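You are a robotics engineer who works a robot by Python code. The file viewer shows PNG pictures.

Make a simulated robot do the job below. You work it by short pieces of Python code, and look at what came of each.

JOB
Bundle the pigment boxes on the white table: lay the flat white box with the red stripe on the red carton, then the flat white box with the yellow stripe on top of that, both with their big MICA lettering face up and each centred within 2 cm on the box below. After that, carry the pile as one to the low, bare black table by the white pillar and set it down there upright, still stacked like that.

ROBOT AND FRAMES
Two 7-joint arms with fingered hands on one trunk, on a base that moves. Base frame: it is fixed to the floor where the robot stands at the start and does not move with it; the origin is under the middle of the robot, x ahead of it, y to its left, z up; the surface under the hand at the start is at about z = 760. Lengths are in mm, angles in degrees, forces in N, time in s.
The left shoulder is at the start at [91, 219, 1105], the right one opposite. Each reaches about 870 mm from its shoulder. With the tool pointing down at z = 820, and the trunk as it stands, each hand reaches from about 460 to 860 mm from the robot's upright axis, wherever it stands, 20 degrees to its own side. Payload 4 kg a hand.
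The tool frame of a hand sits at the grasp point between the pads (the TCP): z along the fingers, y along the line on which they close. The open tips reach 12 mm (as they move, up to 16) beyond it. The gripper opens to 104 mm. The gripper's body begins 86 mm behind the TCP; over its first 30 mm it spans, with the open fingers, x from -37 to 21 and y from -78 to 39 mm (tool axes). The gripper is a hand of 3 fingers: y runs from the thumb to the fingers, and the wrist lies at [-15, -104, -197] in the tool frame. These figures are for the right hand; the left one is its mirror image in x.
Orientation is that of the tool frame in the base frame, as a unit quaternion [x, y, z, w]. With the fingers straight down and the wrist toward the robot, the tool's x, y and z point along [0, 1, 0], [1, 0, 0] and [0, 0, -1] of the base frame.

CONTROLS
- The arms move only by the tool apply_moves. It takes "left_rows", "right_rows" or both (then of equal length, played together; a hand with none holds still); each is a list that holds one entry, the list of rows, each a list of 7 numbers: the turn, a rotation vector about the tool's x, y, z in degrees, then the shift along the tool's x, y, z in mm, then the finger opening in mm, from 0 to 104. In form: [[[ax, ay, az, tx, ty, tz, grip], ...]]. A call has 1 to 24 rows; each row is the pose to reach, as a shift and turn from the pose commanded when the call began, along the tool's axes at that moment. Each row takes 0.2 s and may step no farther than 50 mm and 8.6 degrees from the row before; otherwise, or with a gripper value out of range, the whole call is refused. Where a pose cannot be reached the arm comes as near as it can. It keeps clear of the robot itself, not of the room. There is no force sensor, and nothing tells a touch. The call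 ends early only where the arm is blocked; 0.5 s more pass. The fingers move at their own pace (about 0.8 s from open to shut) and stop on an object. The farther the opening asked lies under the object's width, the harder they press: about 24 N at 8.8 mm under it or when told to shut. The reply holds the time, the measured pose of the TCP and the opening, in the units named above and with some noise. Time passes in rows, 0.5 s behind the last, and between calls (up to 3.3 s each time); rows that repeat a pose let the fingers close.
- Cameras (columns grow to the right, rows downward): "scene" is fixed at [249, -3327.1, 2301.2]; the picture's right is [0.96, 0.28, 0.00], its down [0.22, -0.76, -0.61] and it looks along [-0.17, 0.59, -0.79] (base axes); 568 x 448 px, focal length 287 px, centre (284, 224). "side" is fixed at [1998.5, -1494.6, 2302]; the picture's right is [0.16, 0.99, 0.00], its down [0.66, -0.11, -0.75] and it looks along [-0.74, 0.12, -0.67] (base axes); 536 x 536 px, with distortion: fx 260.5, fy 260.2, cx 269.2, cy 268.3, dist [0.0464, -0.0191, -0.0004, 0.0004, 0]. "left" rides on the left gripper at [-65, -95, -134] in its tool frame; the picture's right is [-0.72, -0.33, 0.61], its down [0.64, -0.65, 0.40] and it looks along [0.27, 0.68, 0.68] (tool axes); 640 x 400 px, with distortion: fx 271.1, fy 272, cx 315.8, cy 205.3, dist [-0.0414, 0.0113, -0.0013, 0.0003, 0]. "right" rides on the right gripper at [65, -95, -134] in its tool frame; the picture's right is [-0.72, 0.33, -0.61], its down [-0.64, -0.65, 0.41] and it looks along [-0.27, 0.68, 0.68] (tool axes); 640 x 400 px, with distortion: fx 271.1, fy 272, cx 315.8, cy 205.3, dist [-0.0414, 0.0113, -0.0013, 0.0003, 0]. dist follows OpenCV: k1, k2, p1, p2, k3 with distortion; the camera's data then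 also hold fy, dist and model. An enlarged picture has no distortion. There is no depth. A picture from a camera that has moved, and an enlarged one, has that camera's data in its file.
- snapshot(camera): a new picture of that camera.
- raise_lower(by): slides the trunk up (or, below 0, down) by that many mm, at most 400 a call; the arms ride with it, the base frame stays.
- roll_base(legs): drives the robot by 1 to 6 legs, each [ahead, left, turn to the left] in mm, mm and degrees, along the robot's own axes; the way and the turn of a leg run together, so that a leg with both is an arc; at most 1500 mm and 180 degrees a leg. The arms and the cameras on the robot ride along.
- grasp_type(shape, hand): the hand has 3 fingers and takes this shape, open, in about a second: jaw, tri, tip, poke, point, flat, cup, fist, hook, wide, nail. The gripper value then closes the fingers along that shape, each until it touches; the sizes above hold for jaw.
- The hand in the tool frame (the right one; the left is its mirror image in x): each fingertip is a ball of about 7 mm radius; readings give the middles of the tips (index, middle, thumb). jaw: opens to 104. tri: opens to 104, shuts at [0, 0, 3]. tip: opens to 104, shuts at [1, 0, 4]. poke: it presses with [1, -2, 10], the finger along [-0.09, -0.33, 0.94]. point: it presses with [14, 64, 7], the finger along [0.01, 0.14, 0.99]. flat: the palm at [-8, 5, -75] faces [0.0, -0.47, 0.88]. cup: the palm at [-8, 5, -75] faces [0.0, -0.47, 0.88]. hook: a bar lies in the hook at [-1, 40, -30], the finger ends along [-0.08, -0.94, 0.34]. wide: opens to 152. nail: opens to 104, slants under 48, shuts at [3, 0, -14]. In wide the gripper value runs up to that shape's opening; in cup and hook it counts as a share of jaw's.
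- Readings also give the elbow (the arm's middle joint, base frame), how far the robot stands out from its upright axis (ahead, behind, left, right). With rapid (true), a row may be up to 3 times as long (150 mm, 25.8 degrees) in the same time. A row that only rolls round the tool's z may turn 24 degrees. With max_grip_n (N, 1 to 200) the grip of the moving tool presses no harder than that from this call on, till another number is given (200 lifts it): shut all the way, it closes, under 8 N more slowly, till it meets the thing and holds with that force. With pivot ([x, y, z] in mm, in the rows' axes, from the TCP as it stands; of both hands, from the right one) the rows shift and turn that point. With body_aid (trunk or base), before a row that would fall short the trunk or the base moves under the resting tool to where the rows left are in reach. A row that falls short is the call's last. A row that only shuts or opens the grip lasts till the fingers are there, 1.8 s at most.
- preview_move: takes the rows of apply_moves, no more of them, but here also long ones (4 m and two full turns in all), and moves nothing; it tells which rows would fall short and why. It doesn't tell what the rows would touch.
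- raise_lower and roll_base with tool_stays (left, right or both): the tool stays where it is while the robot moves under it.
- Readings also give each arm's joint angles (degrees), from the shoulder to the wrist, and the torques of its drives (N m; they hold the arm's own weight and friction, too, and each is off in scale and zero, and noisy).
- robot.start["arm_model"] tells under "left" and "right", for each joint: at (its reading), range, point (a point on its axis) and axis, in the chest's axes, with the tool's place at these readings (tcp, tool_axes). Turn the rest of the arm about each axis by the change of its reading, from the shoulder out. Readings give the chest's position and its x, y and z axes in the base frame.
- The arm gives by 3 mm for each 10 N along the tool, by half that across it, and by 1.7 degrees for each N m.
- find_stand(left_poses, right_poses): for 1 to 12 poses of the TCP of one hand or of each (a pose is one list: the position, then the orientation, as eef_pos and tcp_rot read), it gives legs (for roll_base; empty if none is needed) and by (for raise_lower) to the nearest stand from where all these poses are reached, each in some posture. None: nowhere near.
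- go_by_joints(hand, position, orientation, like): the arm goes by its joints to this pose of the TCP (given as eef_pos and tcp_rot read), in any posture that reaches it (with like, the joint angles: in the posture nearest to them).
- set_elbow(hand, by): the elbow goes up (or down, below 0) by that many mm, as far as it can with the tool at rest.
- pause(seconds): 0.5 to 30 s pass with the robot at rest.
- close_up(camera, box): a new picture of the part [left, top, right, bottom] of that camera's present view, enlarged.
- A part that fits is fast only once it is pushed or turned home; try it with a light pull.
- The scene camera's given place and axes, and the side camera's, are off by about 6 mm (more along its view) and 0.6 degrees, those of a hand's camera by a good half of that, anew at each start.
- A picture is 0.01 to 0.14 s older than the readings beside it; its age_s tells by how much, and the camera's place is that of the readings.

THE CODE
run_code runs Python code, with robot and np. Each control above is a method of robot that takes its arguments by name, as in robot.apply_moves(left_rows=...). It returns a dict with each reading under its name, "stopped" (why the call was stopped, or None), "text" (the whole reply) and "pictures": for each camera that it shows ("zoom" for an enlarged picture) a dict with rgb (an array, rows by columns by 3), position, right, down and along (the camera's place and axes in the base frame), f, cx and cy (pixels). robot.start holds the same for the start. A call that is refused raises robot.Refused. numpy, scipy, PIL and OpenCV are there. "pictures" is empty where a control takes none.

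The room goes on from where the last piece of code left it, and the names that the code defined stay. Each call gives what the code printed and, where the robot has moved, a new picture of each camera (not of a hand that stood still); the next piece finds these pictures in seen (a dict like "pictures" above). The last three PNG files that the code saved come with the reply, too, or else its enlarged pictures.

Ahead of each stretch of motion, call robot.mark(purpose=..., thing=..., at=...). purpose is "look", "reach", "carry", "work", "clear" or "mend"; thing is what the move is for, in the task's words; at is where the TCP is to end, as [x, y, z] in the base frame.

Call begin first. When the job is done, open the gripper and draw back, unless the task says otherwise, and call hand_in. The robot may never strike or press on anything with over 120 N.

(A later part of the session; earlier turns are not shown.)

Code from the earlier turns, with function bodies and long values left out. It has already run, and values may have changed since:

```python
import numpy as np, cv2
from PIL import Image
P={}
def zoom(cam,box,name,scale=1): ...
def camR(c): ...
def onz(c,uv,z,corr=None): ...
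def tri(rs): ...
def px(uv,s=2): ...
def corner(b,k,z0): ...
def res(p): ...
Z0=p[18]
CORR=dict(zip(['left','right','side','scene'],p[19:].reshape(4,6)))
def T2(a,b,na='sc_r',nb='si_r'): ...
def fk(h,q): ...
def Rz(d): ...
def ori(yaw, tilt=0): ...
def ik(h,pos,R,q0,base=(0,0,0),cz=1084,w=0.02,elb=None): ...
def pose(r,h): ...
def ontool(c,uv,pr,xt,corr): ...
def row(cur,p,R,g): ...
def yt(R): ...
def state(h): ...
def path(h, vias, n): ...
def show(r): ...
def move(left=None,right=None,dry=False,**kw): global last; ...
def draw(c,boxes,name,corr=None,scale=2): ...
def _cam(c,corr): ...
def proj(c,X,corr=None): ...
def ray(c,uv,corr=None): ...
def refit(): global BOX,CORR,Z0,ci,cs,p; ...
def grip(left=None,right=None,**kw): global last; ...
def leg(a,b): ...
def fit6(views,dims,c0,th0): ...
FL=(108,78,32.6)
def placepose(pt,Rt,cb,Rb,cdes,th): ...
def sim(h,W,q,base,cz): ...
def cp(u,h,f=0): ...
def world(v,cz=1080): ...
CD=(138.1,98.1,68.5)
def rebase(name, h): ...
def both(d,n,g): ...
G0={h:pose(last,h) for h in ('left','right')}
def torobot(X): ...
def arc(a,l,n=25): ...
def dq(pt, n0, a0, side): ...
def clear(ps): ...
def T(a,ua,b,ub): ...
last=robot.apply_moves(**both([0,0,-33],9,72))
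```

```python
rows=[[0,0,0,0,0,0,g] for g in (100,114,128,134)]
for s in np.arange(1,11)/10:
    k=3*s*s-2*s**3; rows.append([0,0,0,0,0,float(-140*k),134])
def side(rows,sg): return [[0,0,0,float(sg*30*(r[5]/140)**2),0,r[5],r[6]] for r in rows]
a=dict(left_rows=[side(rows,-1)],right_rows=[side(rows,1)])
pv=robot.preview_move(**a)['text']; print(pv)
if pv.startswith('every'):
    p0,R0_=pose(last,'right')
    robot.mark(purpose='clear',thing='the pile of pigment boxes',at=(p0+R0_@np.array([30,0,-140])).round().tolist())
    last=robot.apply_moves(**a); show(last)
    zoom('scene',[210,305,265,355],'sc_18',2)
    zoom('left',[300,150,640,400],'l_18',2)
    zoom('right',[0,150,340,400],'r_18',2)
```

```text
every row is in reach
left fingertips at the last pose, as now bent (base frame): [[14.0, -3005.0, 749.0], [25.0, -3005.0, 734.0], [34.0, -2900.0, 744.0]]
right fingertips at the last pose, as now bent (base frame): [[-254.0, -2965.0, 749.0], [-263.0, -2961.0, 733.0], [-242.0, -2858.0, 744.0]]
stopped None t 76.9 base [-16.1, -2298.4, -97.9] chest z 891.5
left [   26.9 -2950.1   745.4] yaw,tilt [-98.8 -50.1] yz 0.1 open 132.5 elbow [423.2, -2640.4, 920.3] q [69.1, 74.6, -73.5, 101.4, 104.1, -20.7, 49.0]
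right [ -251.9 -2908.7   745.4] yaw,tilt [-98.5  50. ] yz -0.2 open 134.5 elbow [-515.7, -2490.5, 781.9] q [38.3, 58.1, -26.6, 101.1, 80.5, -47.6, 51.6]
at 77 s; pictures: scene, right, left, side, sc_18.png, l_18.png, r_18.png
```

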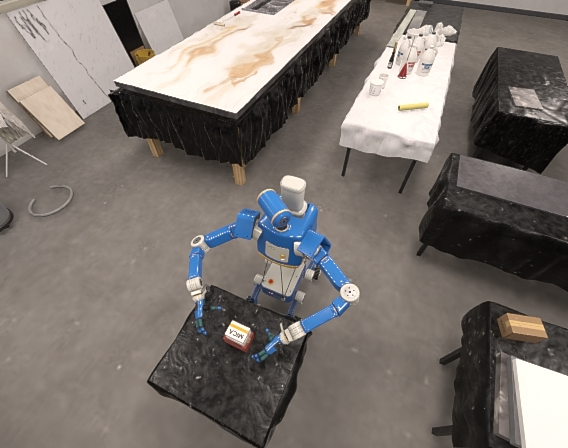

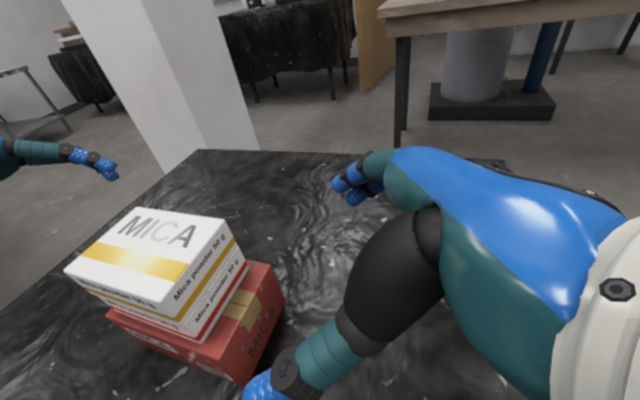

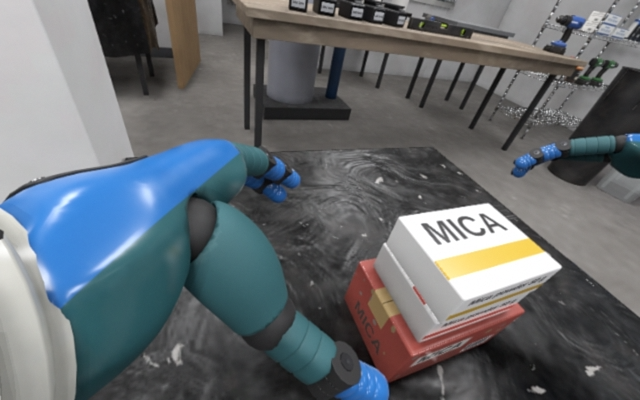

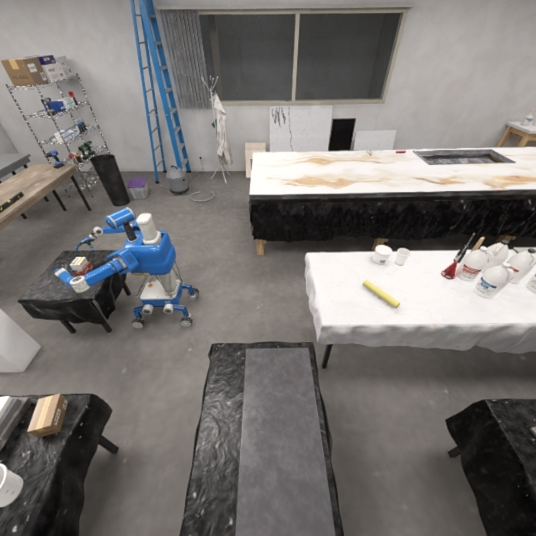

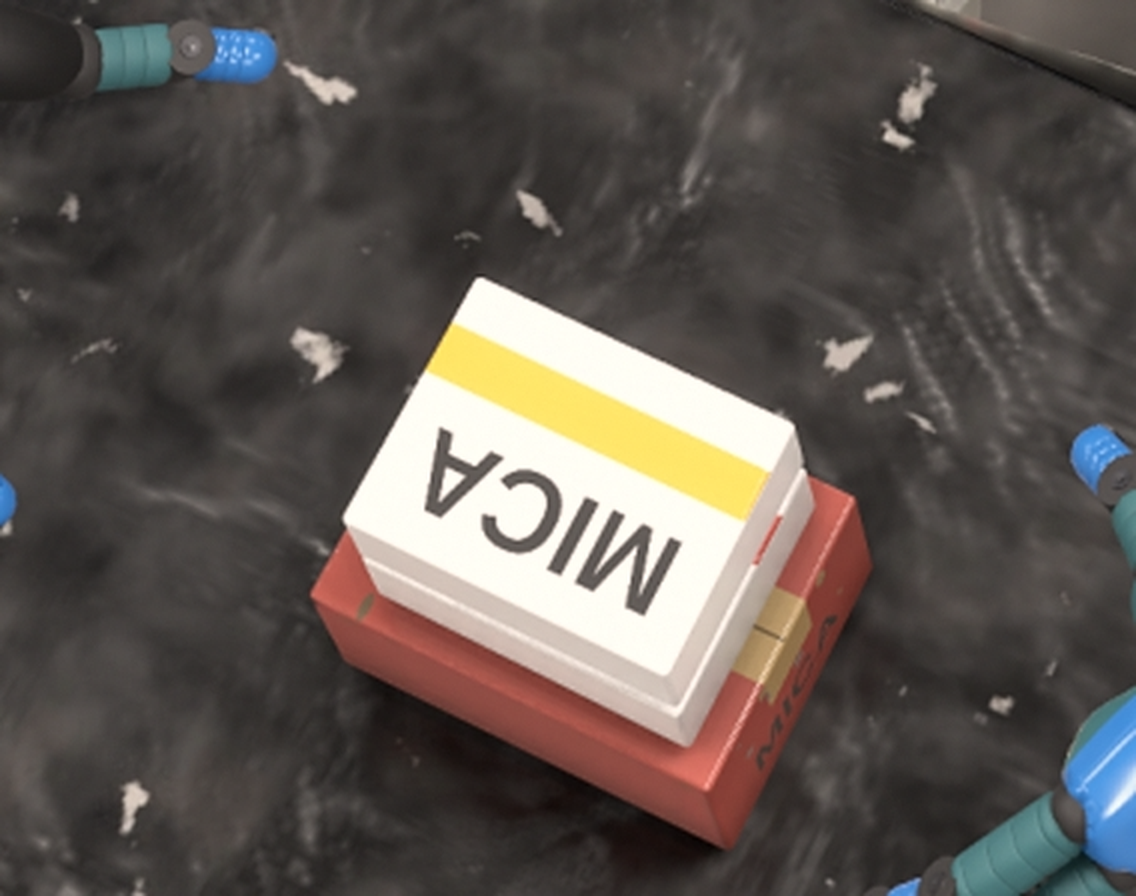

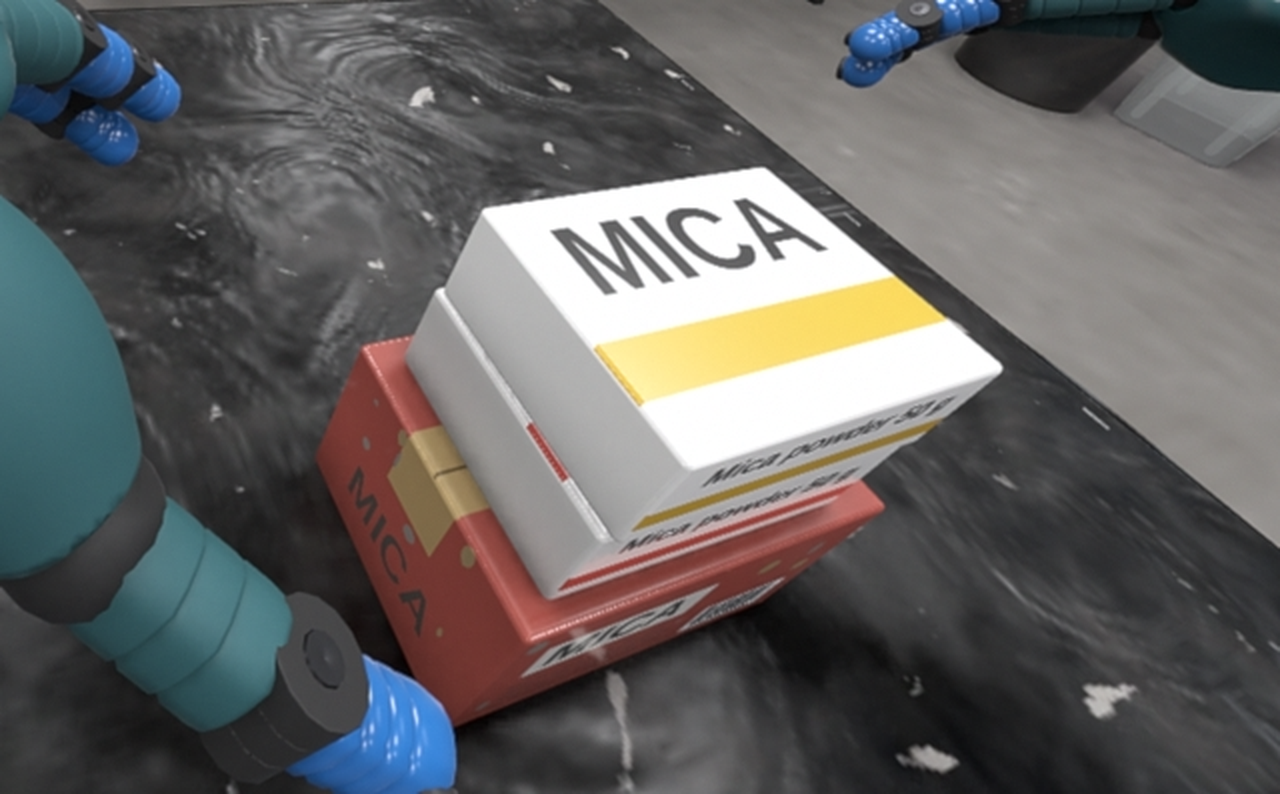

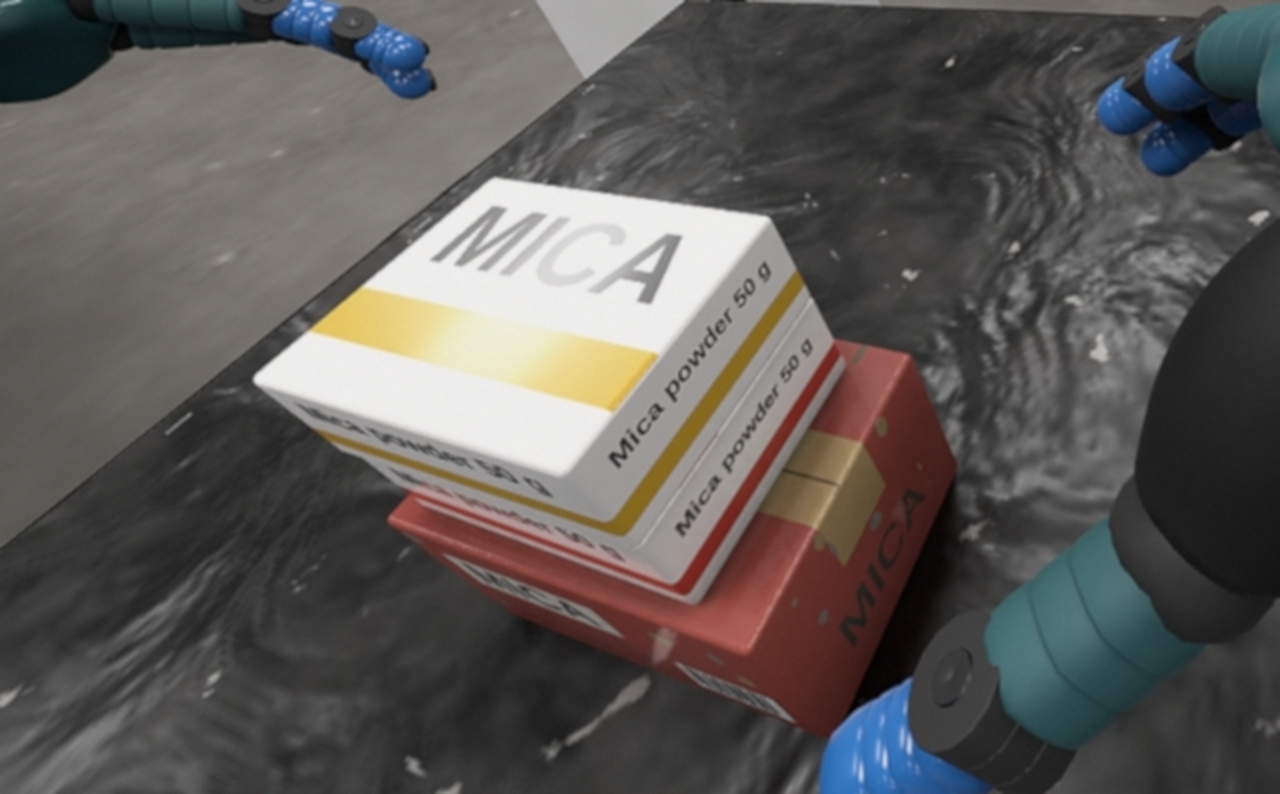

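```python
c0=np.array([-110,-2929,636.])
a,_=fit6({'l_18':dict(BR=(362,346),TR=(530,642),TL=(886,508),BRb=(316,455)),'r_18':dict(BL=(908,352),TL=(748,655),TR=(386,520),BLb=(957,468))},CD,c0,-8)
b,_=fit6({'l_18':dict(TL=(439,289),BL=(606,542),TLb=(405,357),BLb=(550,601)),'r_18':dict(BRb=(696,606),TRb=(847,364),TR=(812,298))},FL,c0+[0,0,50],172)
c,_=fit6({'l_18':dict(TL=(482,208),TR=(765,166),BR=(1004,369),BL=(690,470)),'r_18':dict(TL=(495,177),TR=(769,215),BR=(565,478),BL=(252,379))},FL,c0+[0,0,83],172)
print('red on carton',b-a,np.hypot(*(b-a)[:2]),'yellow on red',c-b,np.hypot(*(c-b)[:2]))
z=robot.close_up(camera='side',box=[235,135,536,400])['pictures']['zoom']
Image.fromarray(np.hstack([P['si_r']['rgb'],z['rgb']])).resize((1608,804),Image.LANCZOS).save('cmp.png')
```

```text
fit [ -111.3 -2925.    633.2    -8.9    -0.8     1.5] rms 2.4
fit [ -106.6 -2924.1   686.7   170.3     1.9     0.3] rms 1.59
fit [ -108.  -2922.7   722.7   171.5     0.3     0.9] rms 3.03
red on carton [ 4.7  0.9 53.5] 4.75392516028002 yellow on red [-1.3  1.5 36. ] 1.9689769872903755
at 77 s; pictures: cmp.png
```

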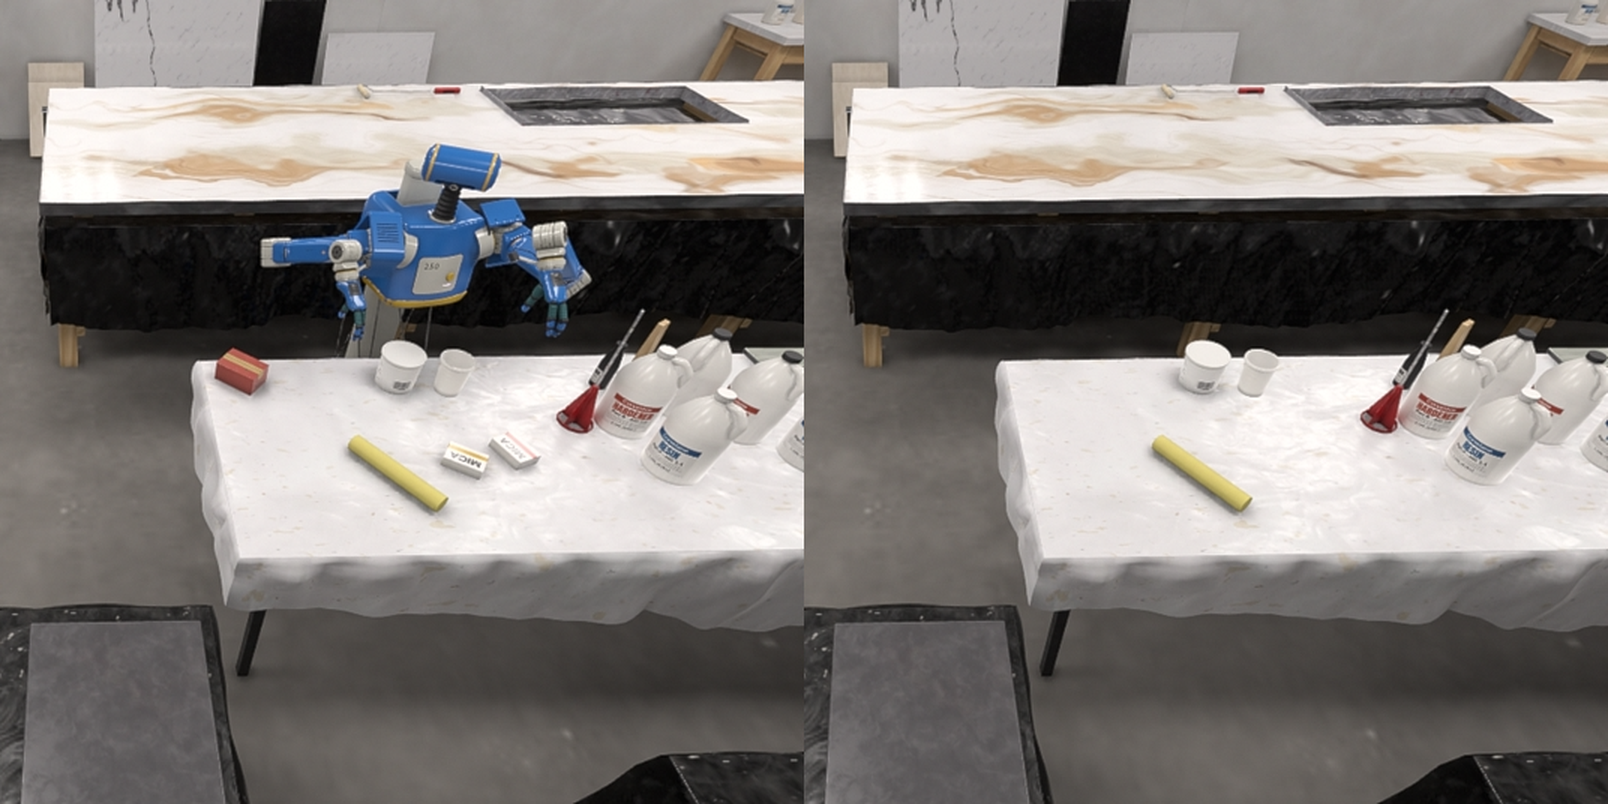

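Request:
hand_in()

```text
Handed in.
```

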